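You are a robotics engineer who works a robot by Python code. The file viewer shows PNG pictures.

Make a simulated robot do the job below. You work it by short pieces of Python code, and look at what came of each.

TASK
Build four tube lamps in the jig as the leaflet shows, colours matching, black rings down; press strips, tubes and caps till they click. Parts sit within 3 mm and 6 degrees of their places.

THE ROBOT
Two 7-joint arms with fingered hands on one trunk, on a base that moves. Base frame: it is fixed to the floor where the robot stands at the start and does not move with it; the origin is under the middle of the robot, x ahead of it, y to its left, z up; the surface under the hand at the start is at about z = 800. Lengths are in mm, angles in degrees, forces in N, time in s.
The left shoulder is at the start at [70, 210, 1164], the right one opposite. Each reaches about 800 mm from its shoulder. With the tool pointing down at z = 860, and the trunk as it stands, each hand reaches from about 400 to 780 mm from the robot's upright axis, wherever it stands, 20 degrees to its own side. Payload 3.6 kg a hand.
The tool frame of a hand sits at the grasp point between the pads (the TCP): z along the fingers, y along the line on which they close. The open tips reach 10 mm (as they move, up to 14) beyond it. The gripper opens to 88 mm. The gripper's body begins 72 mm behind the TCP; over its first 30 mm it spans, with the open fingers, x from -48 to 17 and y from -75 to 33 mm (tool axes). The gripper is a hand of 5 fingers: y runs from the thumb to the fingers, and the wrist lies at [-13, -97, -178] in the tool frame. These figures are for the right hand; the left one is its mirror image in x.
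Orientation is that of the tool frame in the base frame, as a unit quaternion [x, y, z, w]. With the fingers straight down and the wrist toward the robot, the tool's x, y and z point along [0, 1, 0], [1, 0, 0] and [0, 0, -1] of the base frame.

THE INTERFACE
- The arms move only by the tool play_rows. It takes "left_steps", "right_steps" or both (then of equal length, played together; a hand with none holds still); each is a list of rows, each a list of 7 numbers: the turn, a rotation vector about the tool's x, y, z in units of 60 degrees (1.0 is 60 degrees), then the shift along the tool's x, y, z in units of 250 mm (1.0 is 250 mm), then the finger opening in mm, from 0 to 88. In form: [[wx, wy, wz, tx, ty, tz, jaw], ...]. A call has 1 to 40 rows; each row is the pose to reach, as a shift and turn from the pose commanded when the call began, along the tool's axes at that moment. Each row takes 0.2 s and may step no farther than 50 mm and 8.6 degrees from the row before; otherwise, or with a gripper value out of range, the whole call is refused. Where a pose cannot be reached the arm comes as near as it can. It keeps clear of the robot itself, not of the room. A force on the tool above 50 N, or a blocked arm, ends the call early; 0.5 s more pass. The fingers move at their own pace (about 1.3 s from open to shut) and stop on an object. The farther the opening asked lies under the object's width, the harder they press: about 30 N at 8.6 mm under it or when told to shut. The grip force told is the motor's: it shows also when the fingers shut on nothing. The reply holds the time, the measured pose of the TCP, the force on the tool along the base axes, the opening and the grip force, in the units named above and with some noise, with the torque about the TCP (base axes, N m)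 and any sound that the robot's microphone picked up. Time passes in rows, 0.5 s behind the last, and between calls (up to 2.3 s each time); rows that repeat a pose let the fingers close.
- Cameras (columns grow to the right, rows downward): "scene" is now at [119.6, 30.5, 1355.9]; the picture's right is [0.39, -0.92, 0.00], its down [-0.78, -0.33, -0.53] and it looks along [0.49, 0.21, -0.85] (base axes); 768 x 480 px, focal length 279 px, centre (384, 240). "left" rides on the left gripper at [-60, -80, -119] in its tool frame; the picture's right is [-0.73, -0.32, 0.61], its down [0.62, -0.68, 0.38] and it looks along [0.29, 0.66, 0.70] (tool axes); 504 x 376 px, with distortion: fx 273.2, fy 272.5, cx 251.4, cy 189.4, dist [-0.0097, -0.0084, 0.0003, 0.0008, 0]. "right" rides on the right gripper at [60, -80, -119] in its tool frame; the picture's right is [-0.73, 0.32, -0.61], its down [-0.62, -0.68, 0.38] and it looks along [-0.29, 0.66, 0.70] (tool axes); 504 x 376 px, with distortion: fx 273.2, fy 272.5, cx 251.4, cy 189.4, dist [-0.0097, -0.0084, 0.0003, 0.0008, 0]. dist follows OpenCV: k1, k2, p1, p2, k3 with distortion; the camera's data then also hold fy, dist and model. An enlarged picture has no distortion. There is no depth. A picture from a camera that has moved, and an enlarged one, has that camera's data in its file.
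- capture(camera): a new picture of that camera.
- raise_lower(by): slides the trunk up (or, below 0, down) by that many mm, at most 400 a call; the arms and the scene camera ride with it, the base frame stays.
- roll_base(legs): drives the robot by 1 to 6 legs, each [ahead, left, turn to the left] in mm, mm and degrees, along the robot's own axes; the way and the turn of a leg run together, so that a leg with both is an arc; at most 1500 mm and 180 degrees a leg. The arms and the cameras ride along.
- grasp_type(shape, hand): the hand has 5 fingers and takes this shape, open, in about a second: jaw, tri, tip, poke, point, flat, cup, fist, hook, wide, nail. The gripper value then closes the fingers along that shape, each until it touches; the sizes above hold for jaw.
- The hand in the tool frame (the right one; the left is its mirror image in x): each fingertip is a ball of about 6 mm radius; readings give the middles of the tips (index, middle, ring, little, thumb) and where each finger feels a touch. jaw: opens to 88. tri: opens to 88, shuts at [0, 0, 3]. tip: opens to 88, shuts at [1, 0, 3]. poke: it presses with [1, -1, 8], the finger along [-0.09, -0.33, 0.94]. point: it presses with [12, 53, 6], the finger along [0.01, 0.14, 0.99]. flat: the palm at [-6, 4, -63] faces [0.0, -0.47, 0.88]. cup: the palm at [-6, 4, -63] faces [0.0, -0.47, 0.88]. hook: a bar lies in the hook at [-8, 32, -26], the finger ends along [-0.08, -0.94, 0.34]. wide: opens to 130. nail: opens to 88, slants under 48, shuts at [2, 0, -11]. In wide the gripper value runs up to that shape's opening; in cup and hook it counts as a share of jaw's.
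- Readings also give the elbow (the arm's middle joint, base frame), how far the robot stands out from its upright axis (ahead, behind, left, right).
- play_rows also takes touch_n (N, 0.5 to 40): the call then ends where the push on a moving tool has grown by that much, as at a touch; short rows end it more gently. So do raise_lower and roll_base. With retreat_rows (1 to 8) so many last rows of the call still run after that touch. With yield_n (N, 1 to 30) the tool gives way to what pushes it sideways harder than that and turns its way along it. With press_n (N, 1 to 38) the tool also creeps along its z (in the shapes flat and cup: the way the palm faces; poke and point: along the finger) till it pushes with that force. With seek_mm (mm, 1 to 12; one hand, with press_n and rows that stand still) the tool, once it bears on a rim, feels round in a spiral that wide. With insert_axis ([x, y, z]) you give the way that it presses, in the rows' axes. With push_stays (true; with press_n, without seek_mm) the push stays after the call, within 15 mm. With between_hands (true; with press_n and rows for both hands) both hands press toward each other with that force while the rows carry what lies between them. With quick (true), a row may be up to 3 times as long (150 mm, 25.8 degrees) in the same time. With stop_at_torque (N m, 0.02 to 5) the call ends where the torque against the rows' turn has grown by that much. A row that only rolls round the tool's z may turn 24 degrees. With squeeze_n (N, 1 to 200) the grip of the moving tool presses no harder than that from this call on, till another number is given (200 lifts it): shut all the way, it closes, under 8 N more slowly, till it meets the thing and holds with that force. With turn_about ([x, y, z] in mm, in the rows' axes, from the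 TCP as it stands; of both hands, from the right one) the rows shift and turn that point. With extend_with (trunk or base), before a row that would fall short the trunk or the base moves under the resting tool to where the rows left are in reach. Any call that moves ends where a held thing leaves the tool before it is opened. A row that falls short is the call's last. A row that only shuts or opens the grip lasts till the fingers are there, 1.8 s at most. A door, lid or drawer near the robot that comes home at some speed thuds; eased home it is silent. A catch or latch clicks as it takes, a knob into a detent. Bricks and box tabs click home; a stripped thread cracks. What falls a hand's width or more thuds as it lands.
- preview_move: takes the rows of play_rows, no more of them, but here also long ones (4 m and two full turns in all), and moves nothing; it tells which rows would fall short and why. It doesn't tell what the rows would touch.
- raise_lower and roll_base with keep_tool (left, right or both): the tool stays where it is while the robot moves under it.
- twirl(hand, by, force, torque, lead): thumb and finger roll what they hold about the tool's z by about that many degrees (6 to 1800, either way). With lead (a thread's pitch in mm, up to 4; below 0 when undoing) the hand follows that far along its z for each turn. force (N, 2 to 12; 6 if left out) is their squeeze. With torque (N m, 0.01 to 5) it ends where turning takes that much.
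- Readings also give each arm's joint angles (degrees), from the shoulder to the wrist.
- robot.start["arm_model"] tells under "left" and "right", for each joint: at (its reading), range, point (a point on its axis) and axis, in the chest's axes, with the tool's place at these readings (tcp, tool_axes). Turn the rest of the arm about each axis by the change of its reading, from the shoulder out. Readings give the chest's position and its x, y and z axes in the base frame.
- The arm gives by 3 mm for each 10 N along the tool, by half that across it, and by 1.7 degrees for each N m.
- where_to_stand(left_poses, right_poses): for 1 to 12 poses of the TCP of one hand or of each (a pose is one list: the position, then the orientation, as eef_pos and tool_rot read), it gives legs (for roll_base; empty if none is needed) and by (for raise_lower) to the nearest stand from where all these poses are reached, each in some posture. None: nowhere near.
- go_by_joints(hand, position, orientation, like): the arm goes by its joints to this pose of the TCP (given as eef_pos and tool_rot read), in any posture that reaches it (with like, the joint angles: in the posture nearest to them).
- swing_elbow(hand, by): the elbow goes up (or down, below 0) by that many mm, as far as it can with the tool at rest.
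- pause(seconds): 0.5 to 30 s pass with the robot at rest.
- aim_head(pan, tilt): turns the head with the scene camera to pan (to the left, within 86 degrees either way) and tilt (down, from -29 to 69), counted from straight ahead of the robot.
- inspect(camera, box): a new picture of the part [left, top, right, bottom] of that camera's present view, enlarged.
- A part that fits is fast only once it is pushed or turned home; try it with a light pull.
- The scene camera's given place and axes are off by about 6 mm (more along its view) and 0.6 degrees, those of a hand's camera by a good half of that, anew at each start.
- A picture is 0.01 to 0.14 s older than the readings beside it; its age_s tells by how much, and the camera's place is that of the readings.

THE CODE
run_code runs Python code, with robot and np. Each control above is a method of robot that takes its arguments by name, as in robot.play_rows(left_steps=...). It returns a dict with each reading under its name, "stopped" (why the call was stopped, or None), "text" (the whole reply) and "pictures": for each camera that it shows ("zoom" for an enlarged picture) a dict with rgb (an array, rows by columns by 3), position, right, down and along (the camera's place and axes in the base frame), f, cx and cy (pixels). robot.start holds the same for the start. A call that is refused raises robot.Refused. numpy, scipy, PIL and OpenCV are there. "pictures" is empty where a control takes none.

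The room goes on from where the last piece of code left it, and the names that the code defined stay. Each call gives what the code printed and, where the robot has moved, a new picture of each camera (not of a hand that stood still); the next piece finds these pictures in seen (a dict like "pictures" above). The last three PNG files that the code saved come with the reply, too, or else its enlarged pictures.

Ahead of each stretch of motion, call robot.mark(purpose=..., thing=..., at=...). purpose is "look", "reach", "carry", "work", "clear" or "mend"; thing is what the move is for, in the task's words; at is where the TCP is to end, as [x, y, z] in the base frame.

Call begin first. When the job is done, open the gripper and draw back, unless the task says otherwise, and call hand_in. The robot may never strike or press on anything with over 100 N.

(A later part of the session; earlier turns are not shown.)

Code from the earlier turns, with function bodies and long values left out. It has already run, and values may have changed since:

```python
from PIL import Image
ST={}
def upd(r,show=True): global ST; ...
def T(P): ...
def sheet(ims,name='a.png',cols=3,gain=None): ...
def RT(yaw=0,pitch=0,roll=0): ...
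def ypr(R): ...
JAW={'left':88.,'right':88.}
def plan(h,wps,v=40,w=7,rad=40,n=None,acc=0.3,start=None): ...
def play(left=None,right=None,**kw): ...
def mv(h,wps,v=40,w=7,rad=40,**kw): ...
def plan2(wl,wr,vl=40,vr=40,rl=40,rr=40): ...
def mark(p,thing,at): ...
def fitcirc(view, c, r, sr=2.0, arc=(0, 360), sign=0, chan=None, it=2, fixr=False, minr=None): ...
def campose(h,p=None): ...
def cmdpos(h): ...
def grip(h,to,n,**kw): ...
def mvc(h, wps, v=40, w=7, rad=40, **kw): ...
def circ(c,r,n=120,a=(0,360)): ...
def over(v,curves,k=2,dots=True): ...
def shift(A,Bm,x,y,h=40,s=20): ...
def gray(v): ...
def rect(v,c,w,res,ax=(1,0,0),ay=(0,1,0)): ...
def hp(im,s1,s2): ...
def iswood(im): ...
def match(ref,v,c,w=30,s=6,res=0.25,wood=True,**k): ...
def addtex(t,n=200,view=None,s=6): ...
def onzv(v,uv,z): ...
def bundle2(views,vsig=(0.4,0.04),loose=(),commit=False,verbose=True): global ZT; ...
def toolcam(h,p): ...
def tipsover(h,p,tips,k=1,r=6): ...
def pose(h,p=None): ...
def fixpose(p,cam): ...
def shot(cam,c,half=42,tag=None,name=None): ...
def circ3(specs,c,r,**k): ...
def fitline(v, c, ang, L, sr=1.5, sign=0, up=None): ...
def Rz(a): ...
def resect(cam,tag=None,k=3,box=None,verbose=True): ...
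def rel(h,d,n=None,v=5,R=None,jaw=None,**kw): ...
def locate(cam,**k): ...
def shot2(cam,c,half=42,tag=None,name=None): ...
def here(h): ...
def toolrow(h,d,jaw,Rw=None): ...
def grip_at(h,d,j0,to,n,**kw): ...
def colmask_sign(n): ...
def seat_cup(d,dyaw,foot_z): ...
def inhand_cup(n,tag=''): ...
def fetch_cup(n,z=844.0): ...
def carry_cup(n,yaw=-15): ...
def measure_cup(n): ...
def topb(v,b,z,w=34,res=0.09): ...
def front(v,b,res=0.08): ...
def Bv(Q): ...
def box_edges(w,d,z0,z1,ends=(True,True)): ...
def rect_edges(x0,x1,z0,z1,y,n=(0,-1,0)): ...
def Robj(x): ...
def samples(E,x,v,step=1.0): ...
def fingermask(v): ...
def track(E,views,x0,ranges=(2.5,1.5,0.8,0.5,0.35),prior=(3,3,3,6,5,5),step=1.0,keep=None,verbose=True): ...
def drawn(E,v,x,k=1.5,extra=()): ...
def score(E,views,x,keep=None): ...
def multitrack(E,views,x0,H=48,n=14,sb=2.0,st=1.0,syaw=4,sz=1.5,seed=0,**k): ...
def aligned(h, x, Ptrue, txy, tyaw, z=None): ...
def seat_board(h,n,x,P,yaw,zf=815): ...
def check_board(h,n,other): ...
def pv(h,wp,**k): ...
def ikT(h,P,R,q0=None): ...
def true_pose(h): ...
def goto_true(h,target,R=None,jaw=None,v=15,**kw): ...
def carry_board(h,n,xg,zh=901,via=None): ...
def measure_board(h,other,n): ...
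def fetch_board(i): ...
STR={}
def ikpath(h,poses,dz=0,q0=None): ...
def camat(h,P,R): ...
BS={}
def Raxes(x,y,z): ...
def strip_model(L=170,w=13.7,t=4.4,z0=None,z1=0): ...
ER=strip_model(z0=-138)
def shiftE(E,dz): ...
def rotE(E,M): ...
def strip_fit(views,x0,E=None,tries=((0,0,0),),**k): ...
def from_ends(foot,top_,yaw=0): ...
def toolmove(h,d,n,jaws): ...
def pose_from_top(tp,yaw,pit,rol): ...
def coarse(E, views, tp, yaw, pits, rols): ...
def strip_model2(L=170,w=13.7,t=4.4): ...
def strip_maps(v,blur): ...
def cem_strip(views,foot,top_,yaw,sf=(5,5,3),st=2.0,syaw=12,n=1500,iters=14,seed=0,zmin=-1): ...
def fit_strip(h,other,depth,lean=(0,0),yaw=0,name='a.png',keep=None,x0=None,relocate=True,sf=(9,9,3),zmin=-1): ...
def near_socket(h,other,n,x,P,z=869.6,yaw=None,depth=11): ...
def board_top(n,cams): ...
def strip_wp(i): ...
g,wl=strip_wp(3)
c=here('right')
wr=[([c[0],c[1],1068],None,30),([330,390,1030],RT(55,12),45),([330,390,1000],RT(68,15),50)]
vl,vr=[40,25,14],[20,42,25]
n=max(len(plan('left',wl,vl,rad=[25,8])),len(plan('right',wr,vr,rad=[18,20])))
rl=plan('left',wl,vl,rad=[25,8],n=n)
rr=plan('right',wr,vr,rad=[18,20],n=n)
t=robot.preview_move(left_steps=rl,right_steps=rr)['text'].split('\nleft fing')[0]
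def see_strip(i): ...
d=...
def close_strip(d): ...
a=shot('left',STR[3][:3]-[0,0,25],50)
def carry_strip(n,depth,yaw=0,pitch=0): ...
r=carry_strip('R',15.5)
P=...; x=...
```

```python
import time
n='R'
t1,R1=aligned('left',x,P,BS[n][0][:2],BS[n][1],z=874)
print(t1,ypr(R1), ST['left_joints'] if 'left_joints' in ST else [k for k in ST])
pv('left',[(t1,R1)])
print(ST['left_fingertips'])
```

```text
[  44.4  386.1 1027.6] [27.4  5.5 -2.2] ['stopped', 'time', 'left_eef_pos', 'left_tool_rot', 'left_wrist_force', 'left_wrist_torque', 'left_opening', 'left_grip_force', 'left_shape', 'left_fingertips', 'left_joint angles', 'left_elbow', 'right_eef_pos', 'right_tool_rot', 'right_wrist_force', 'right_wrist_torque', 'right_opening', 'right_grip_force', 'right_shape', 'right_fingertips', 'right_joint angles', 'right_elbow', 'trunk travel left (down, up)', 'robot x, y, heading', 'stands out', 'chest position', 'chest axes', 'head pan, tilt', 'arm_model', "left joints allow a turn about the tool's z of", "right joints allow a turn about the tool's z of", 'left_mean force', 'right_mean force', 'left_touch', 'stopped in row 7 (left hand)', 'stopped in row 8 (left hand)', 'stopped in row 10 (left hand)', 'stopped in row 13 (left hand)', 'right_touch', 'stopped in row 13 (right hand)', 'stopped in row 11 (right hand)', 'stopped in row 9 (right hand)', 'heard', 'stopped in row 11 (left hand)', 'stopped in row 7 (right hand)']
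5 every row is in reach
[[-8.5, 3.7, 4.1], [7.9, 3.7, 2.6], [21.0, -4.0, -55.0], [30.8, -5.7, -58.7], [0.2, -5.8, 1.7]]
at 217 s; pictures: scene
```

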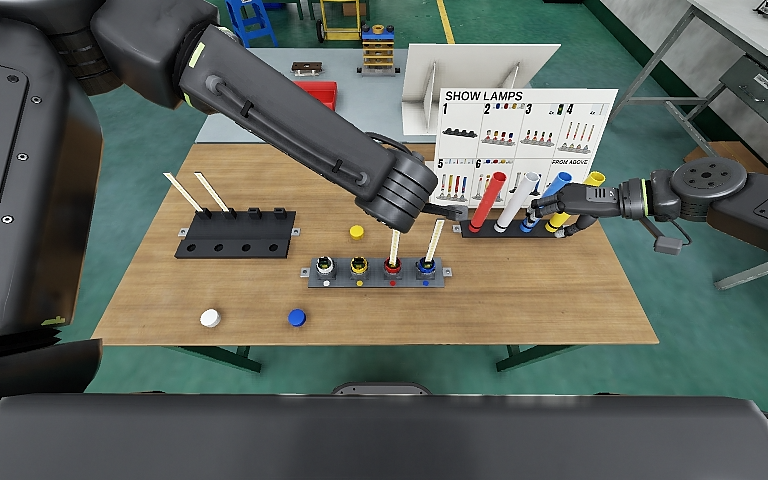

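```python
mark('carry','LED strip',[t1[0],t1[1],1011])
mv('left',[(t1,R1)],v=5,w=3)
print(ST['left_fingertips'],ST['left_joint angles'])
x,P=fit_strip('left','right',15.5,x0=np.r_[BS[n][0][:2],874,0,0,0],sf=(5,5,2))
print(x,P, x[:3]-BS[n][0])
```

```text
left: uvz [  43.1  386.4 1028.9] ypr [27.22, 5.37, -2.46] F [-1.2  0.1  0. ] M [-0.0, -0.01, 0.0] open 0.1 grip 6.2 q [118.0, -4.0, -122.0, 117.0, 74.0, -81.0, 149.0] elbow [-148.6  313.1 1376.7]
t 221.1 stopped None chest [  18.8  -29.9 1249.3] {'left_touch': [[-5.1, 0.6, 4.6], [4.7, 2.7, 3.9], None, None, [-1.5, -1.6, 2.8]], "left joints allow a turn about the tool's z of": [240.0, -50.0]} 
[[-7.2, 5.1, 3.6], [8.0, 5.8, 3.4], [21.0, -4.0, -55.0], [30.8, -5.7, -58.7], [0.1, -6.3, 3.1]] [118.5, -3.5, -122.2, 117.0, 74.3, -81.4, 148.7]
left true [  43.3  386.8 1028.5] [27.24, 5.34, -2.53] n 100 rms 0.66 | reading [  43.1  386.3 1028.8] cam [  43.1  386.8 1029.1] cmd [  42.7  387.2 1027.9]
[(3.02, [45.8, 389.6, 873.1, -1.0, -0.2, 0.5]), (3.02, [45.7, 389.6, 873.1, -0.9, -0.2, 0.5]), (3.02, [45.7, 389.6, 873.1, -0.9, -0.2, 0.5])]
pose [45.61, 389.72, 872.84, 3.24, -0.22, 0.48] inliers [(594, 719), (524, 719), (465, 575), (225, 719), (157, 719), (281, 575)]
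top in tool [ -2.8   1.8 -14.1]
[ 45.6 389.7 872.8   3.2  -0.2   0.5] [  43.3  386.8 1028.5] [-0.1  2.6  5.2]
at 221 s; pictures: scene, left, a.png
```

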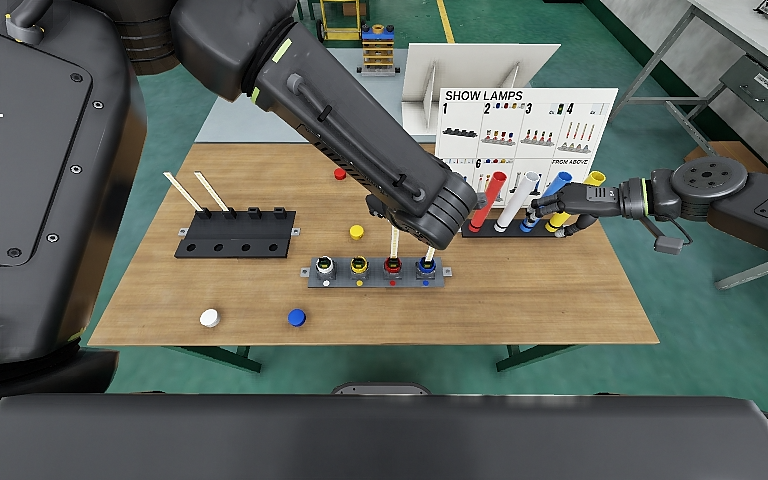

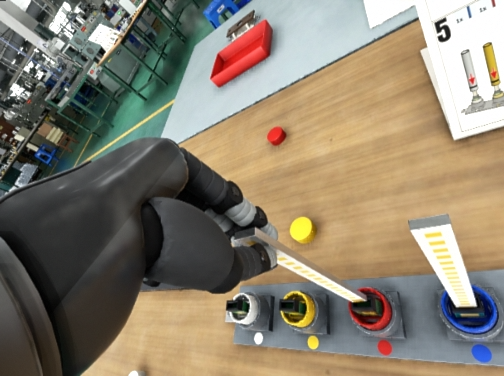

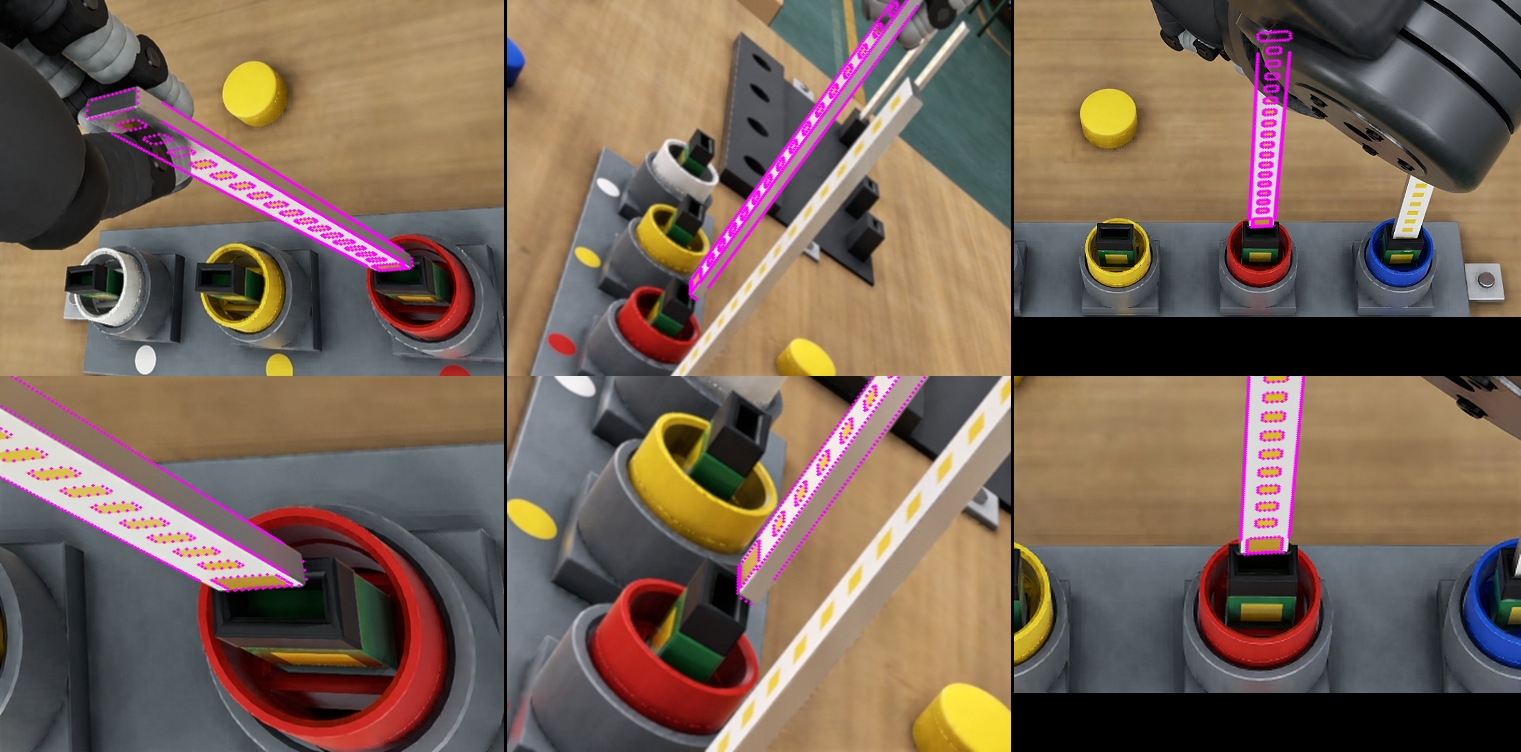

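```python
x,P=near_socket('left','right',n,x,P,depth=14,z=869.8)
print(ST['left_fingertips'])
```

```text
left: uvz [  42.4  386.8 1026.3] ypr [23.81, 5.02, -2.02] F [1.  0.  0.4] M [0.0, 0.01, 0.03] open 0.1 grip 5.4 q [118.0, -2.0, -122.0, 118.0, 72.0, -80.0, 146.0] elbow [-155.7  313.5 1379.4]
t 222.6 stopped None chest [  18.7  -29.8 1248.8] {'left_touch': [[-5.8, 2.0, 4.1], [4.0, 3.2, 3.3], None, None, [-1.8, -1.8, 2.8]], "left joints allow a turn about the tool's z of": [230.0, -60.0]} 
left true [  42.8  386.2 1026.3] [23.9, 4.91, -2.1] n 83 rms 0.7 | reading [  42.1  386.9 1026.4] cam [  43.5  386.5 1026.2] cmd [  43.   386.  1024.6]
[(2.96, [45.8, 386.9, 871.3, -5.4, -0.3, -0.2]), (2.96, [45.8, 386.9, 871.3, -5.2, -0.3, -0.2]), (2.96, [45.8, 386.9, 871.4, -5.4, -0.3, -0.2])]
pose [45.78, 387.1, 870.92, -1.05, -0.39, -0.25] inliers [(539, 719), (493, 719), (444, 575), (247, 719), (118, 719), (273, 575)]
top in tool [ -2.9   2.  -14.4]
foot-socket [ 0.1 -0.1  3.3]
[[-8.0, 4.5, 4.0], [8.0, 5.8, 3.4], [21.0, -4.0, -55.0], [30.8, -5.7, -58.7], [-0.1, -6.4, 1.4]]
at 223 s; pictures: scene, left, a.png
```

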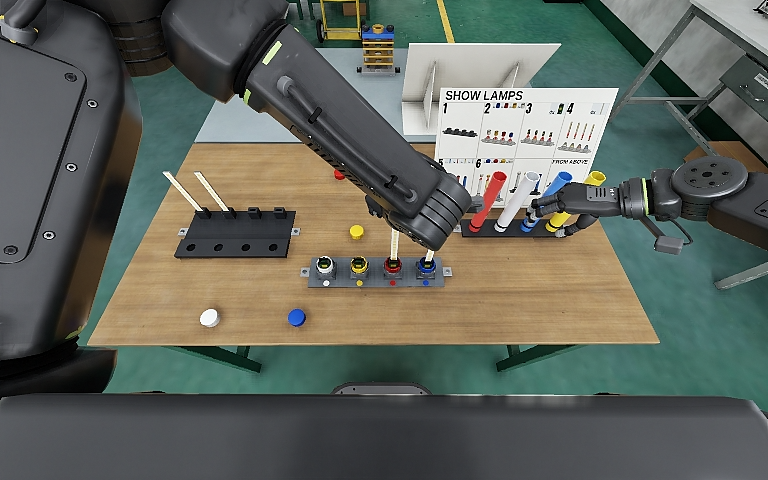

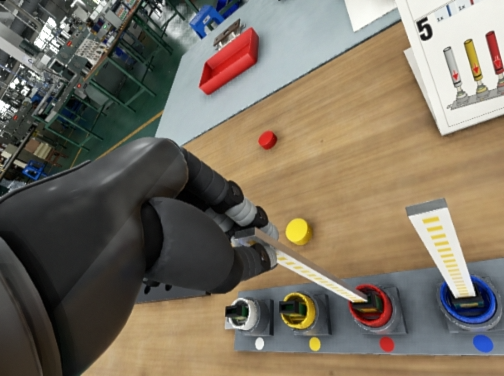

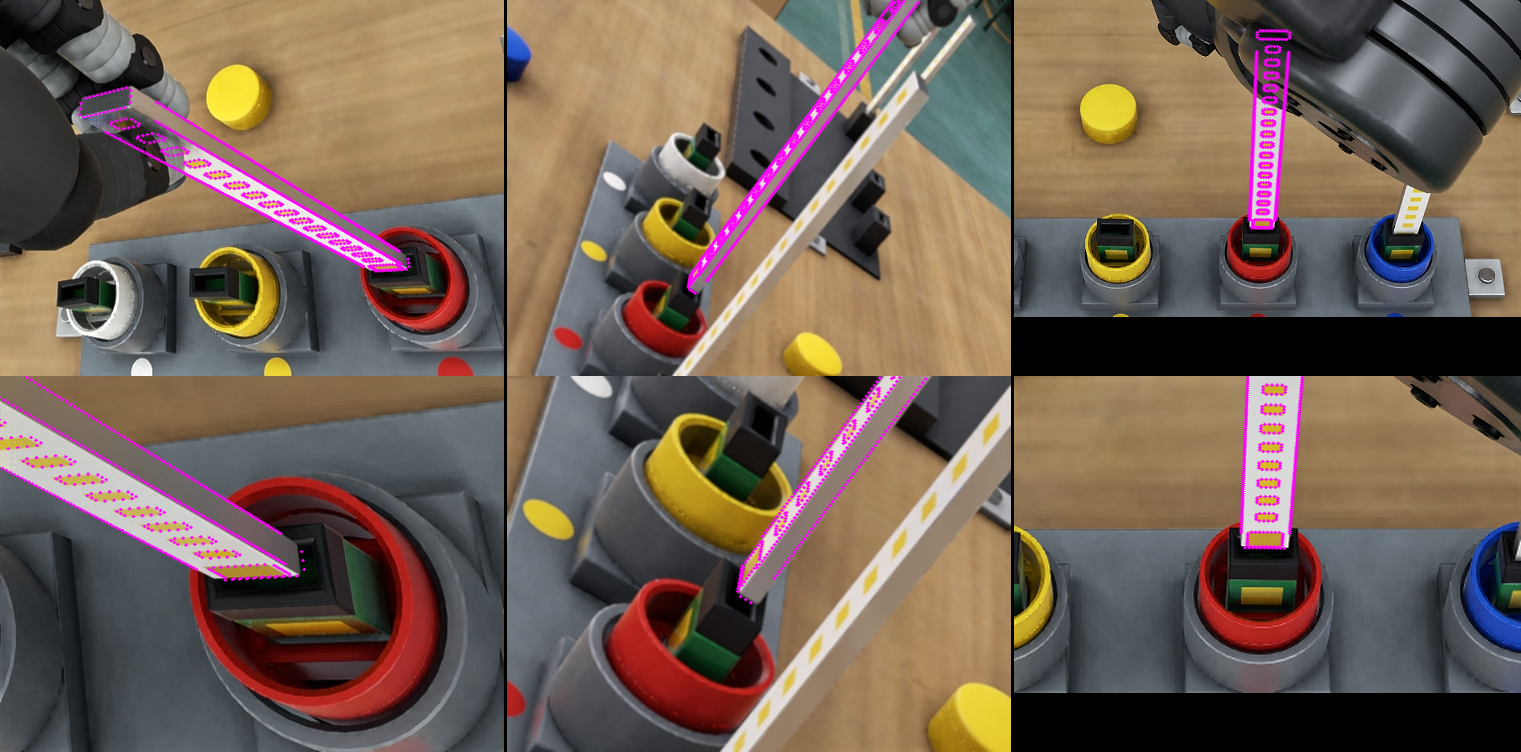

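```python
def insert_strip(h,n,x,P,extra=2.0,tn=2.5):
    c=here(h); d=np.r_[BS[n][0][:2]-x[:2],0]; dz=x[2]-857.2+extra
    mark('work','LED strip',c+d-[0,0,dz])
    r=mvc(h,[(c+d-[0,0,2.5],),(c+d-[0,0,dz],)],v=[1.2,2],w=1,rad=0.5,touch_n=tn)
    print(r.get('heard'),ST[h+'_fingertips']); return r
r=insert_strip('left',n,x,P)
x2,P2=fit_strip('left','right',14,x0=np.r_[BS[n][0][:2],858,0,0,0],sf=(2,2,3),keep=lambda vi,Pp,W:W[:,2]>871,zmin=11)
print(x2,P2)
```

```text
left: uvz [  42.9  385.9 1021.5] ypr [23.84, 4.98, -2.0] F [-0.6 -0.4  0.1] M [0.0, -0.02, 0.01] open 0.1 grip 8.3 q [117.0, -2.0, -122.0, 118.0, 71.0, -80.0, 147.0] elbow [-153.3  311.6 1376.5]
t 224.4 stopped stopped in row 7 (left hand): the force on the tool changed by as much as was asked; the commanded pose now lies on the row's line, as far along as the tool got chest [  17.5  -31.  1248.6] {'left_touch': [[-6.2, 1.1, 2.8], [3.1, 2.0, 3.0], None, None, [-1.2, -2.1, 3.0]], "left joints allow a turn about the tool's z of": [230.0, -60.0], 'stopped in row 7 (left hand)': "the force on the tool changed by as much as was asked; the commanded pose now lies on the row's line, as far along as the tool got"} 
None [[-7.1, 4.4, 2.9], [8.0, 4.2, 2.7], [21.0, -4.0, -55.0], [30.8, -5.7, -58.7], [-0.1, -6.4, 1.4]]
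left true [  43.3  386.6 1022. ] [23.8, 4.91, -2.11] n 92 rms 0.67 | reading [  42.7  385.4 1021.5] cam [  43.3  387.2 1021.3] cmd [  43.2  385.9 1021.4]
[(2.56, [44.2, 387.9, 857.8, -9.8, 0.5, -0.2]), (2.56, [44.2, 387.9, 857.8, -9.5, 0.5, -0.2]), (2.56, [44.2, 387.9, 857.8, -9.8, 0.5, -0.2])]
pose [44.17, 388.14, 857.46, -5.4, 0.47, -0.11] inliers [(495, 660), (363, 660), (381, 524), (190, 660), (98, 660), (216, 524)]
top in tool [-3.   1.1 -5.3]
[ 44.2 388.1 857.5  -5.4   0.5  -0.1] [  43.3  386.6 1022. ]
at 224 s; pictures: scene, left, a.png
```

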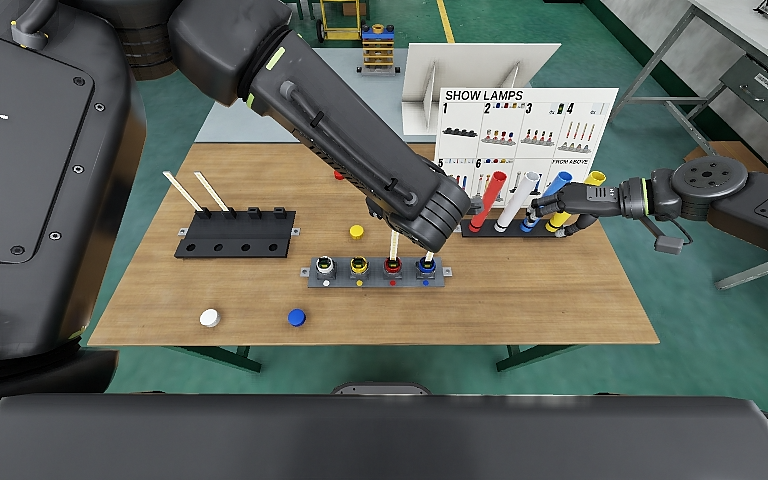

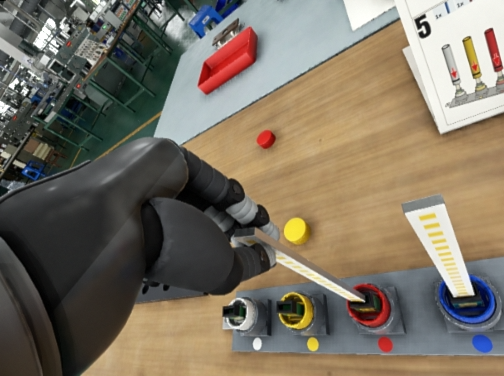

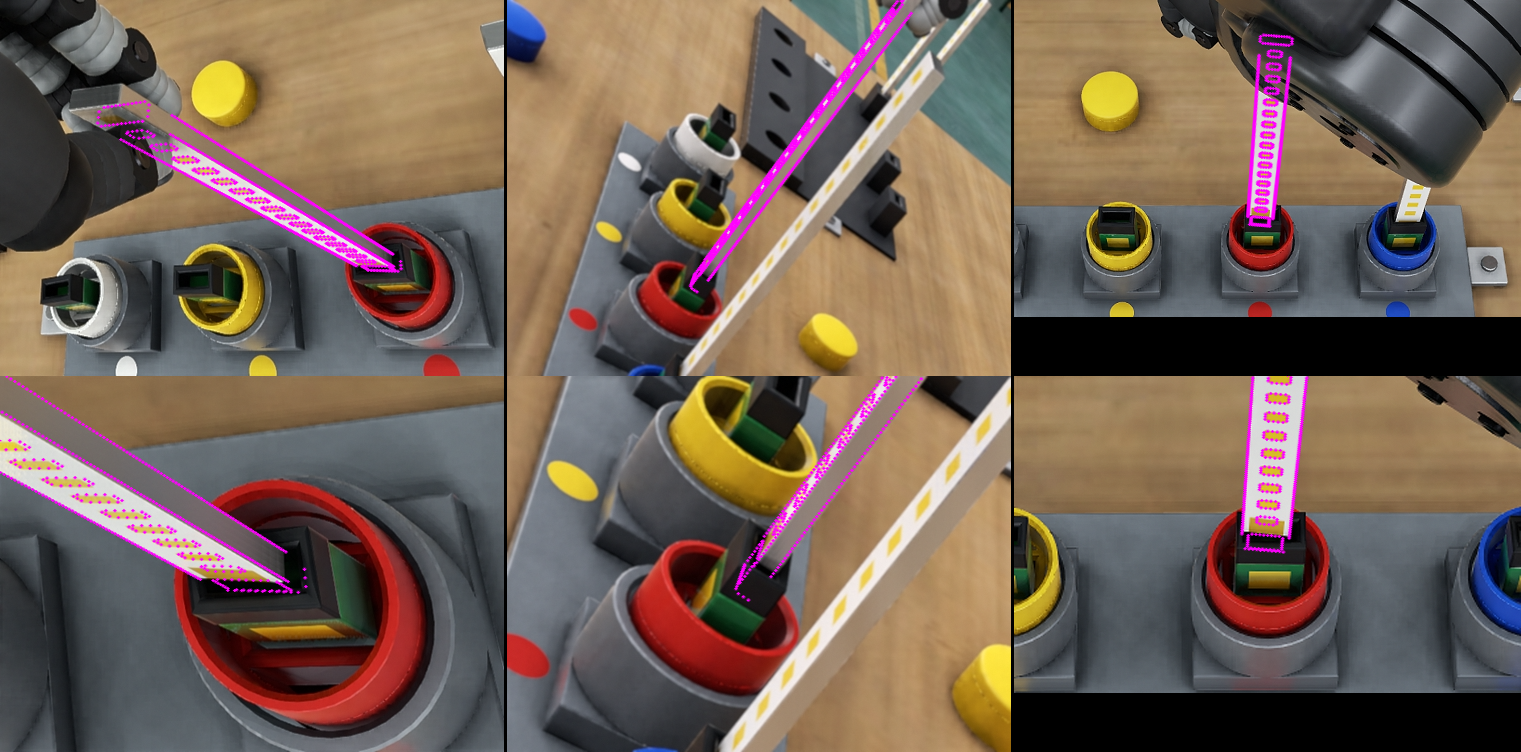

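```python
x2,P2=fit_strip('left','right',14,x0=np.r_[BS[n][0][:2],866.8,0,0,0],sf=(2,2,1),relocate=False)
print(x2,P2, x2[:3]-BS[n][0])
c=np.r_[BS[n][0][:2],867]
vs=[shot2('left',c,18),shot2('right',c,18),shot2('scene',c,14)]
print(type(vs[0]), vs[0].keys() if hasattr(vs[0],'keys') else '')
sheet([Image.fromarray(v['rgb']) for v in vs],'b.png',cols=3)
```

```text
[(2.8, [44.3, 387.9, 867.6, -10.1, 0.5, -0.2]), (2.8, [44.3, 387.9, 867.6, -10.2, 0.5, -0.2]), (2.8, [44.3, 387.9, 867.6, -10.2, 0.5, -0.2])]
pose [44.3, 388.09, 867.18, -5.7, 0.43, -0.14] inliers [(564, 719), (406, 719), (442, 575), (224, 719), (135, 719), (269, 575)]
top in tool [ -3.4   2.  -14.9]
[ 44.3 388.1 867.2  -5.7   0.4  -0.1] [  43.3  386.6 1022. ] [-1.4  0.9 -0.4]
<class 'dict'> dict_keys(['position', 'right', 'down', 'along', 'f', 'cx', 'cy', 'age_s', 'rgb', 'cam'])
Traceback (most recent call last):
  File "code107", line 6, in <module>
    sheet([Image.fromarray(v['rgb']) for v in vs],'b.png',cols=3)
    ~~~~~^^^^^^^^^^^^^^^^^^^^^^^^^^^^^^^^^^^^^^^^^^^^^^^^^^^^^^^^
  File "code12", line 24, in sheet
    ims=list(ims); H=max(i.shape[0] for i in ims); W=max(i.shape[1] for i in ims)
                     ~~~^^^^^^^^^^^^^^^^^^^^^^^^^
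  File "code12", line 24, in <genexpr>
    ims=list(ims); H=max(i.shape[0] for i in ims); W=max(i.shape[1] for i in ims)
                         ^^^^^^^
AttributeError: 'Image' object has no attribute 'shape'. Did you mean: 'save'?
at 224 s; pictures: a.png
```

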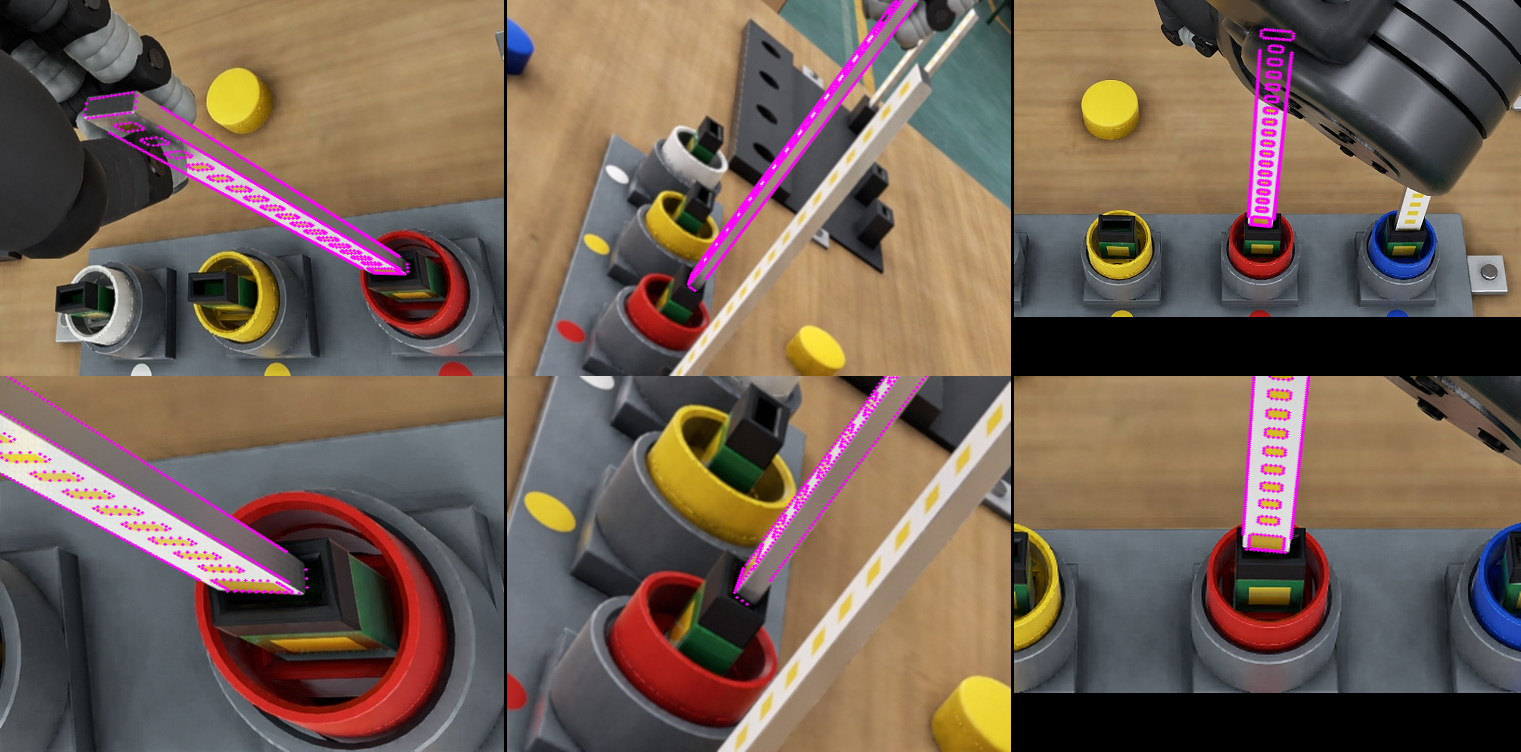

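```python
sheet([v['rgb'] for v in vs],'b.png',cols=3)
print(ST['left_touch'],ST['left_fingertips'])
```

```text
[[-6.2, 1.1, 2.8], [3.1, 2.0, 3.0], None, None, [-1.2, -2.1, 3.0]] [[-7.1, 4.4, 2.9], [8.0, 4.2, 2.7], [21.0, -4.0, -55.0], [30.8, -5.7, -58.7], [-0.1, -6.4, 1.4]]
at 224 s; pictures: none, as the robot has not moved
```

View /workdir/runs/start0/b.png

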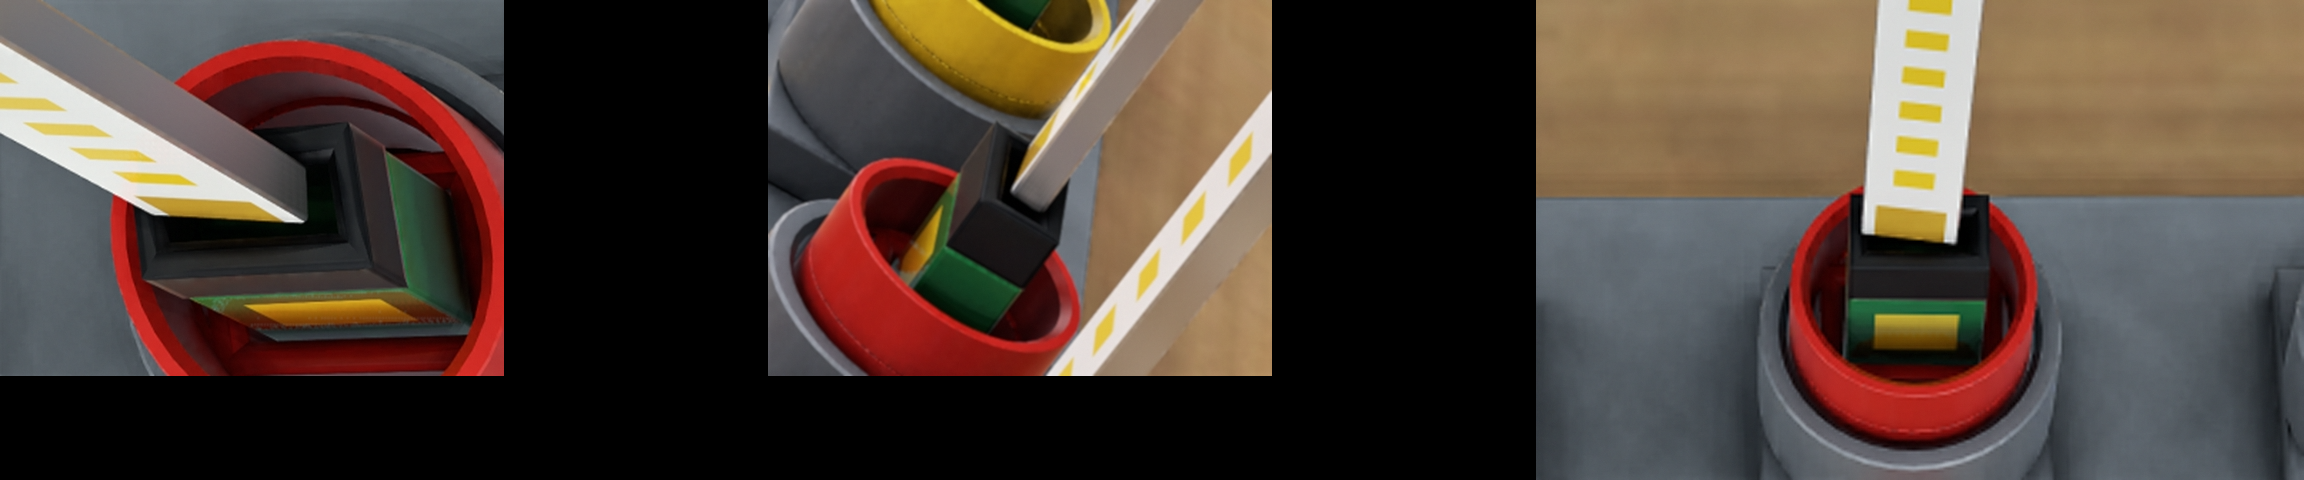

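```python
t1,R1=aligned('left',x2,P2,BS[n][0][:2],BS[n][1],z=867.2)
print(t1-T(pose('left')[0]),ypr(R1))
mark('work','LED strip',t1-[0,0,10])
r=mv('left',[(t1,R1),(t1-[0,0,3.5],)],v=[1.2,1.2],w=1.5,rad=0.3,touch_n=3)
print(r.get('heard'),ST['left_fingertips'])
x2,P2=fit_strip('left','right',15,x0=np.r_[BS[n][0][:2],865,0,0,0],sf=(2,2,1.5),keep=lambda vi,Pp,W:W[:,2]>869,zmin=3)
print(x2,P2, x2[:3]-BS[n][0])
```

```text
[ 0.4 -1.4  0. ] [29.1  4.9 -2.4]
left: uvz [  44.   384.8 1017.9] ypr [28.92, 5.14, -2.27] F [0.5 0.1 0.4] M [0.01, -0.04, -0.02] open 0.1 grip 8.2 q [118.0, -5.0, -123.0, 116.0, 75.0, -81.0, 150.0] elbow [-141.   313.3 1373.9]
t 226.6 stopped None chest [  17.3  -30.4 1249.7] {'left_touch': [[-6.8, 0.2, 3.0], [3.8, 2.0, 2.5], None, None, [-1.6, -1.5, 2.3]], "left joints allow a turn about the tool's z of": [240.0, -50.0]} 
None [[-7.6, 4.2, 3.5], [8.0, 4.2, 2.7], [21.0, -4.0, -55.0], [30.8, -5.7, -58.7], [-0.1, -6.4, 1.4]]
left true [  43.4  384.6 1018.7] [28.95, 5.07, -2.32] n 105 rms 0.69 | reading [  44.4  384.4 1017.8] cam [  42.5  386.1 1018.2] cmd [  43.2  384.9 1018. ]
[(2.82, [45.2, 386.6, 864.0, -4.9, 0.1, 0.0]), (2.82, [45.2, 386.5, 864.1, -4.9, 0.2, 0.0]), (2.82, [45.2, 386.5, 864.0, -4.7, 0.2, -0.0])]
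pose [45.26, 386.84, 863.69, -1.25, 0.08, 0.09] inliers [(545, 689), (454, 689), (428, 548), (203, 689), (134, 689), (271, 548)]
top in tool [ -3.4   2.  -14.7]
[ 45.3 386.8 863.7  -1.2   0.1   0.1] [  43.4  384.6 1018.7] [-0.4 -0.3 -3.9]
at 227 s; pictures: scene, left, a.png
```

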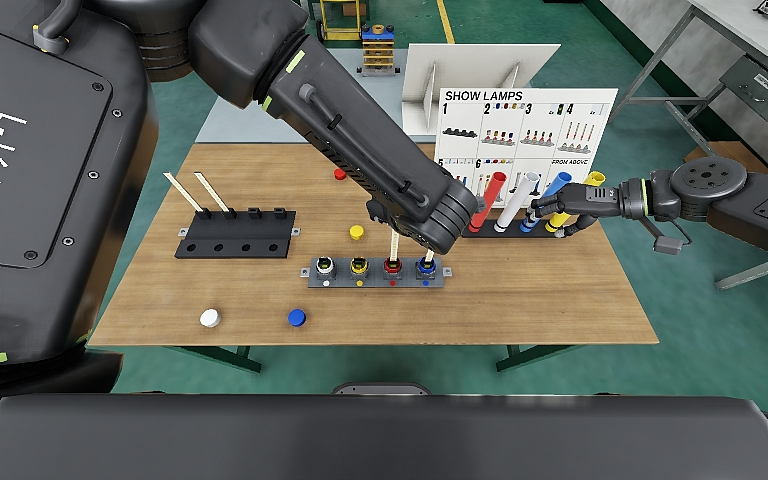

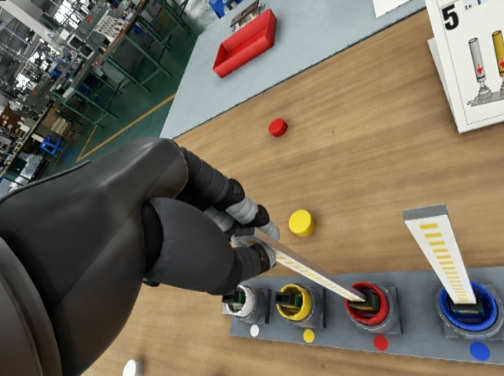

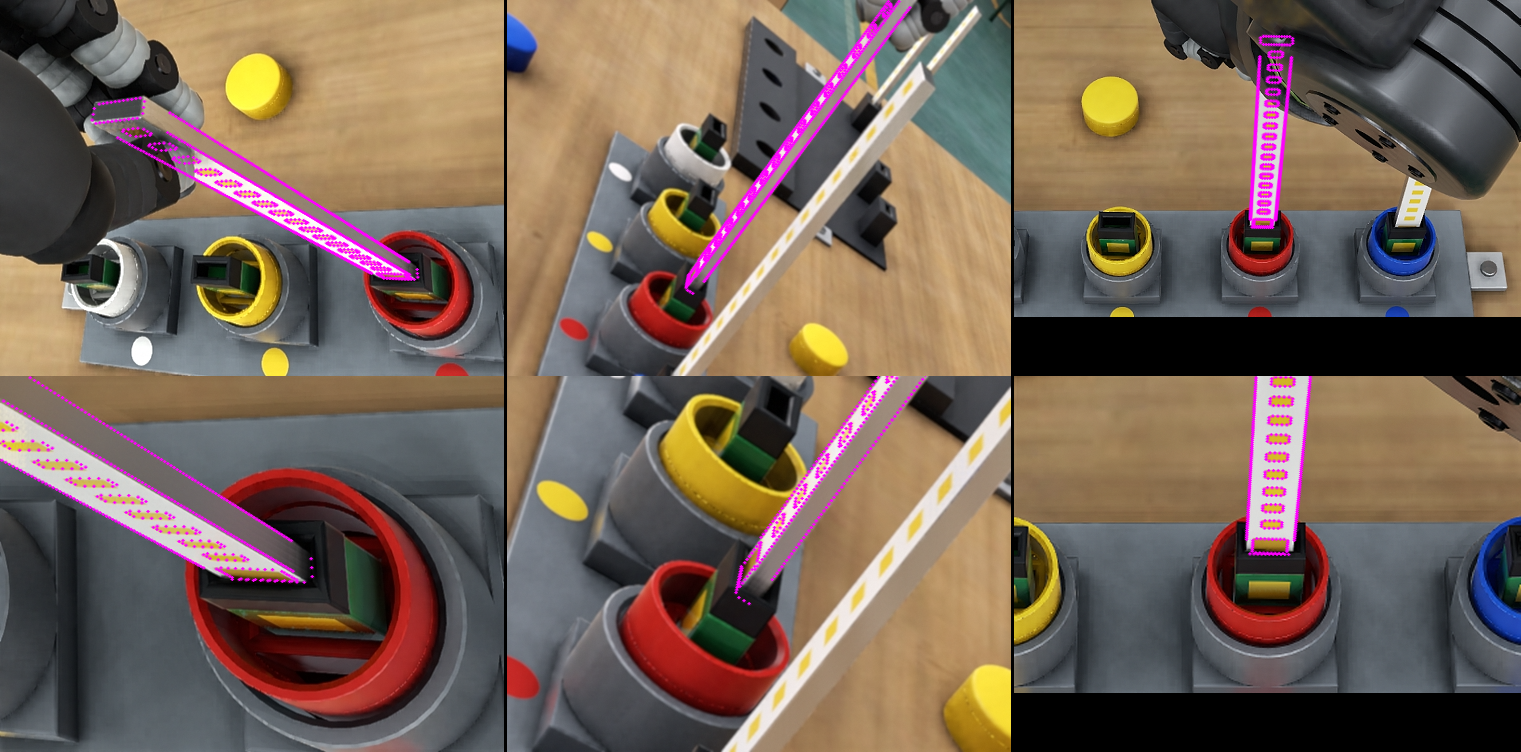

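```python
c=here('left')
r=mvc('left',[(c-[0,0,9],)],v=1.6,w=1,touch_n=4)
print(r.get('heard'),ST['left_fingertips'])
x2,P2=fit_strip('left','right',15,x0=np.r_[BS[n][0][:2],858,0,0,0],sf=(1.5,1.5,1.5),keep=lambda vi,Pp,W:W[:,2]>871,zmin=11)
print(x2,P2, x2[:3]-BS[n][0])
```

```text
left: uvz [  43.9  384.2 1011.1] ypr [28.95, 5.2, -2.27] F [-0.2 -0.2  1.9] M [-0.04, 0.02, 0.0] open 0.1 grip 7.9 q [117.0, -6.0, -124.0, 116.0, 74.0, -81.0, 151.0] elbow [-136.3  315.  1372. ]
t 229.2 stopped stopped in row 9 (left hand): the force on the tool changed by as much as was asked; the commanded pose now lies on the row's line, as far along as the tool got chest [  17.3  -30.4 1249.7] {'left_touch': [[-6.0, 0.8, 3.0], [4.1, 1.7, 2.8], None, None, [-1.9, -2.0, 2.1]], "left joints allow a turn about the tool's z of": [250.0, -50.0], 'heard': 'snap', 'stopped in row 9 (left hand)': "the force on the tool changed by as much as was asked; the commanded pose now lies on the row's line, as far along as the tool got"} 
snap [[-7.7, 3.6, 2.9], [6.8, 3.8, 3.0], [21.0, -4.0, -55.0], [30.8, -5.7, -58.7], [-0.1, -6.4, 1.4]]
left true [  44.1  384.3 1011.8] [28.94, 5.06, -2.33] n 99 rms 0.62 | reading [  43.8  384.1 1011.2] cam [  44.2  384.5 1010.8] cmd [  43.5  385.4 1010.2]
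[(2.56, [45.7, 386.5, 857.4, -4.5, 0.4, 0.1]), (2.56, [45.7, 386.5, 857.4, -4.4, 0.4, 0.1]), (2.56, [45.7, 386.5, 857.4, -4.5, 0.4, 0.1])]
pose [45.73, 386.52, 857.22, -0.37, 0.31, 0.09] inliers [(519, 660), (423, 660), (389, 524), (168, 660), (137, 660), (248, 524)]
top in tool [ -3.8   1.8 -15.2]
[ 45.7 386.5 857.2  -0.4   0.3   0.1] [  44.1  384.3 1011.8] [  0.   -0.6 -10.4]
at 229 s; pictures: scene, left, a.png
```

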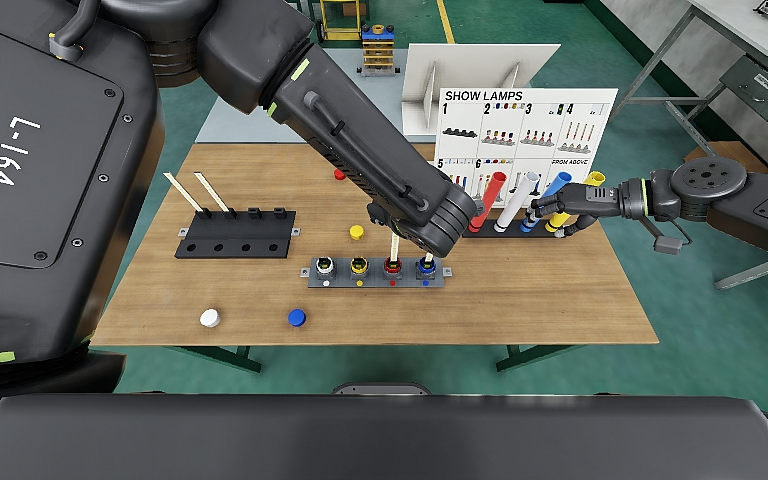

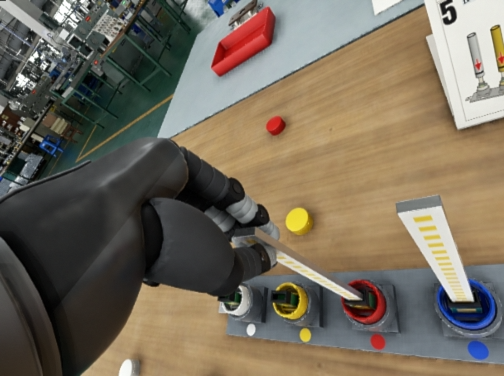

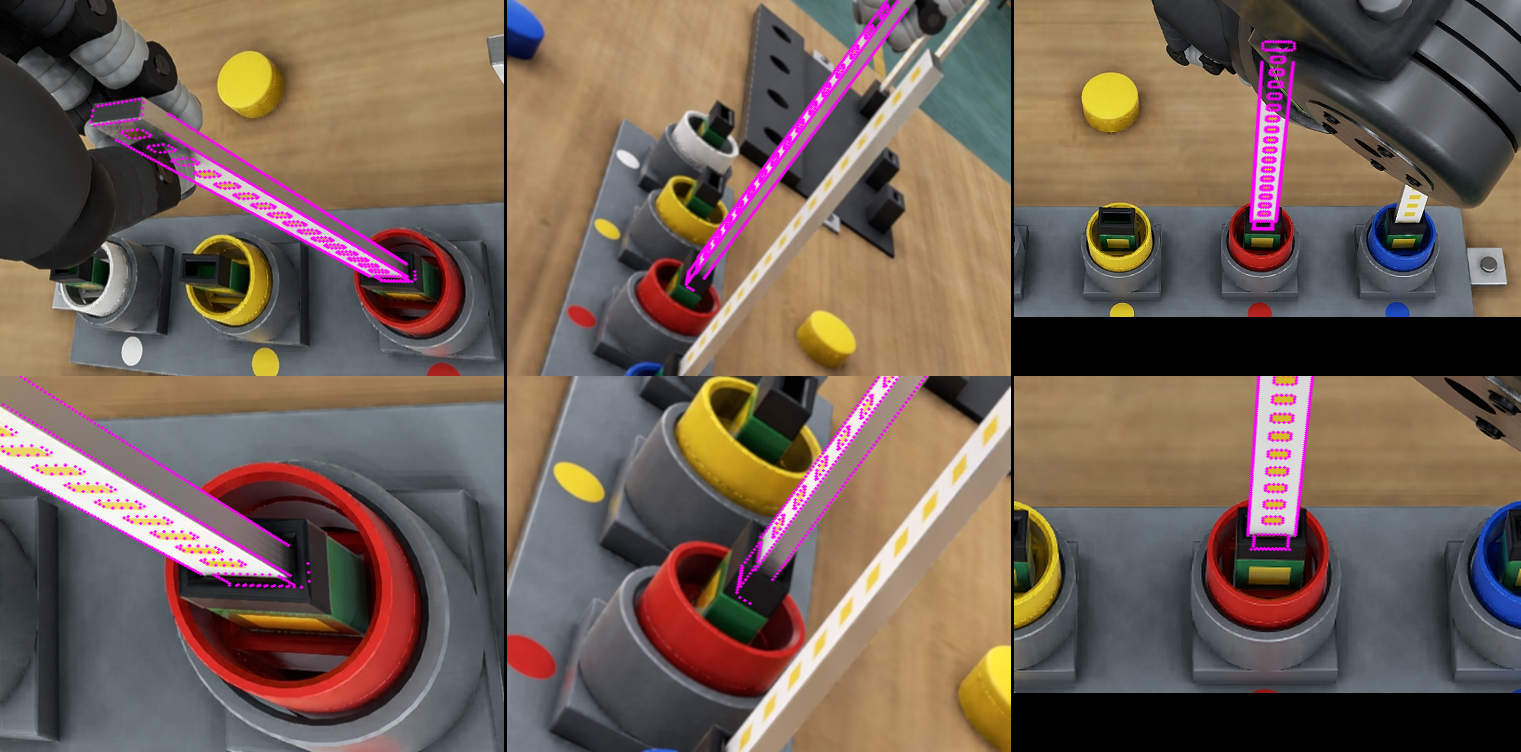

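```python
c=here('left'); mark('clear','LED strip',[c[0],c[1],1056])
play(left=[toolrow('left',[0,0,0],14),toolrow('left',[0,0,0],27),toolrow('left',[0,0,1],27)])
g,wl=strip_wp(2); mark('reach','LED strip',g)
wp=[([c[0],c[1],1062],None,28),([c[0]-150,c[1]+55,1066],RT(12),32)]+wl
rows=plan('left',wp,v=[12,42,42,16,9],w=5,rad=[14,60,20,10],acc=0.2,start=(cmdpos('left'),pose('left')[1])); print(len(rows))
print(robot.preview_move(left_steps=rows)['text'][:200])
play(left=rows)
d=see_strip(2)
```

```text
left: uvz [  44.   383.7 1010.4] ypr [28.95, 5.2, -2.26] F [ 0.2  0.7 -0.3] M [-0.03, -0.03, 0.0] open 28.0 grip 0.1 q [116.0, -6.0, -124.0, 116.0, 74.0, -81.0, 151.0] elbow [-136.3  315.  1372. ]
t 231.2 stopped None chest [  17.3  -30.4 1249.7] {"left joints allow a turn about the tool's z of": [250.0, -50.0]} 
24
every row is in reach
left fingertips at the last pose, as now bent (base frame): [[372.0, 589.0, 958.0], [366.0, 602.0, 958.0], [337.0, 605.0, 1007.0], [333.0, 613.0, 1013.0], [333.0, 580.0, 959.0]]
left: uvz [-399.5  557.5  961.8] ypr [-0.25, -0.16, -0.11] F [-0.3  0.  -0.4] M [0.0, 0.01, 0.05] open 27.5 grip 0.1 q [98.0, 65.0, -122.0, 83.0, 78.0, -31.0, 29.0] elbow [-460.6  196.1 1259.5]
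t 237.4 stopped None chest [  15.8  -32.1 1253.7] {"left joints allow a turn about the tool's z of": [0.0, -110.0]} 
left true [-399.   556.3  961.6] [-0.18, -0.17, -0.19] n 22 rms 0.67 | reading [-399.4  557.6  961.9] cam [-399.9  557.3  961.6] cmd [-399.2  556.3  960.9]
pose [-398.81, 555.86, 974.03, -0.96, 0.03, 0.06] inliers [(422, 438), (415, 438)]
strip-tcp [ 0.2 -0.4 12.4] [[-7.2, 18.9, 2.8], [7.2, 19.2, 2.5], [20.8, -6.3, -46.2], [31.1, -6.5, -51.8], [-0.3, -18.5, 2.3]]
at 237 s; pictures: scene, left, a.png
```

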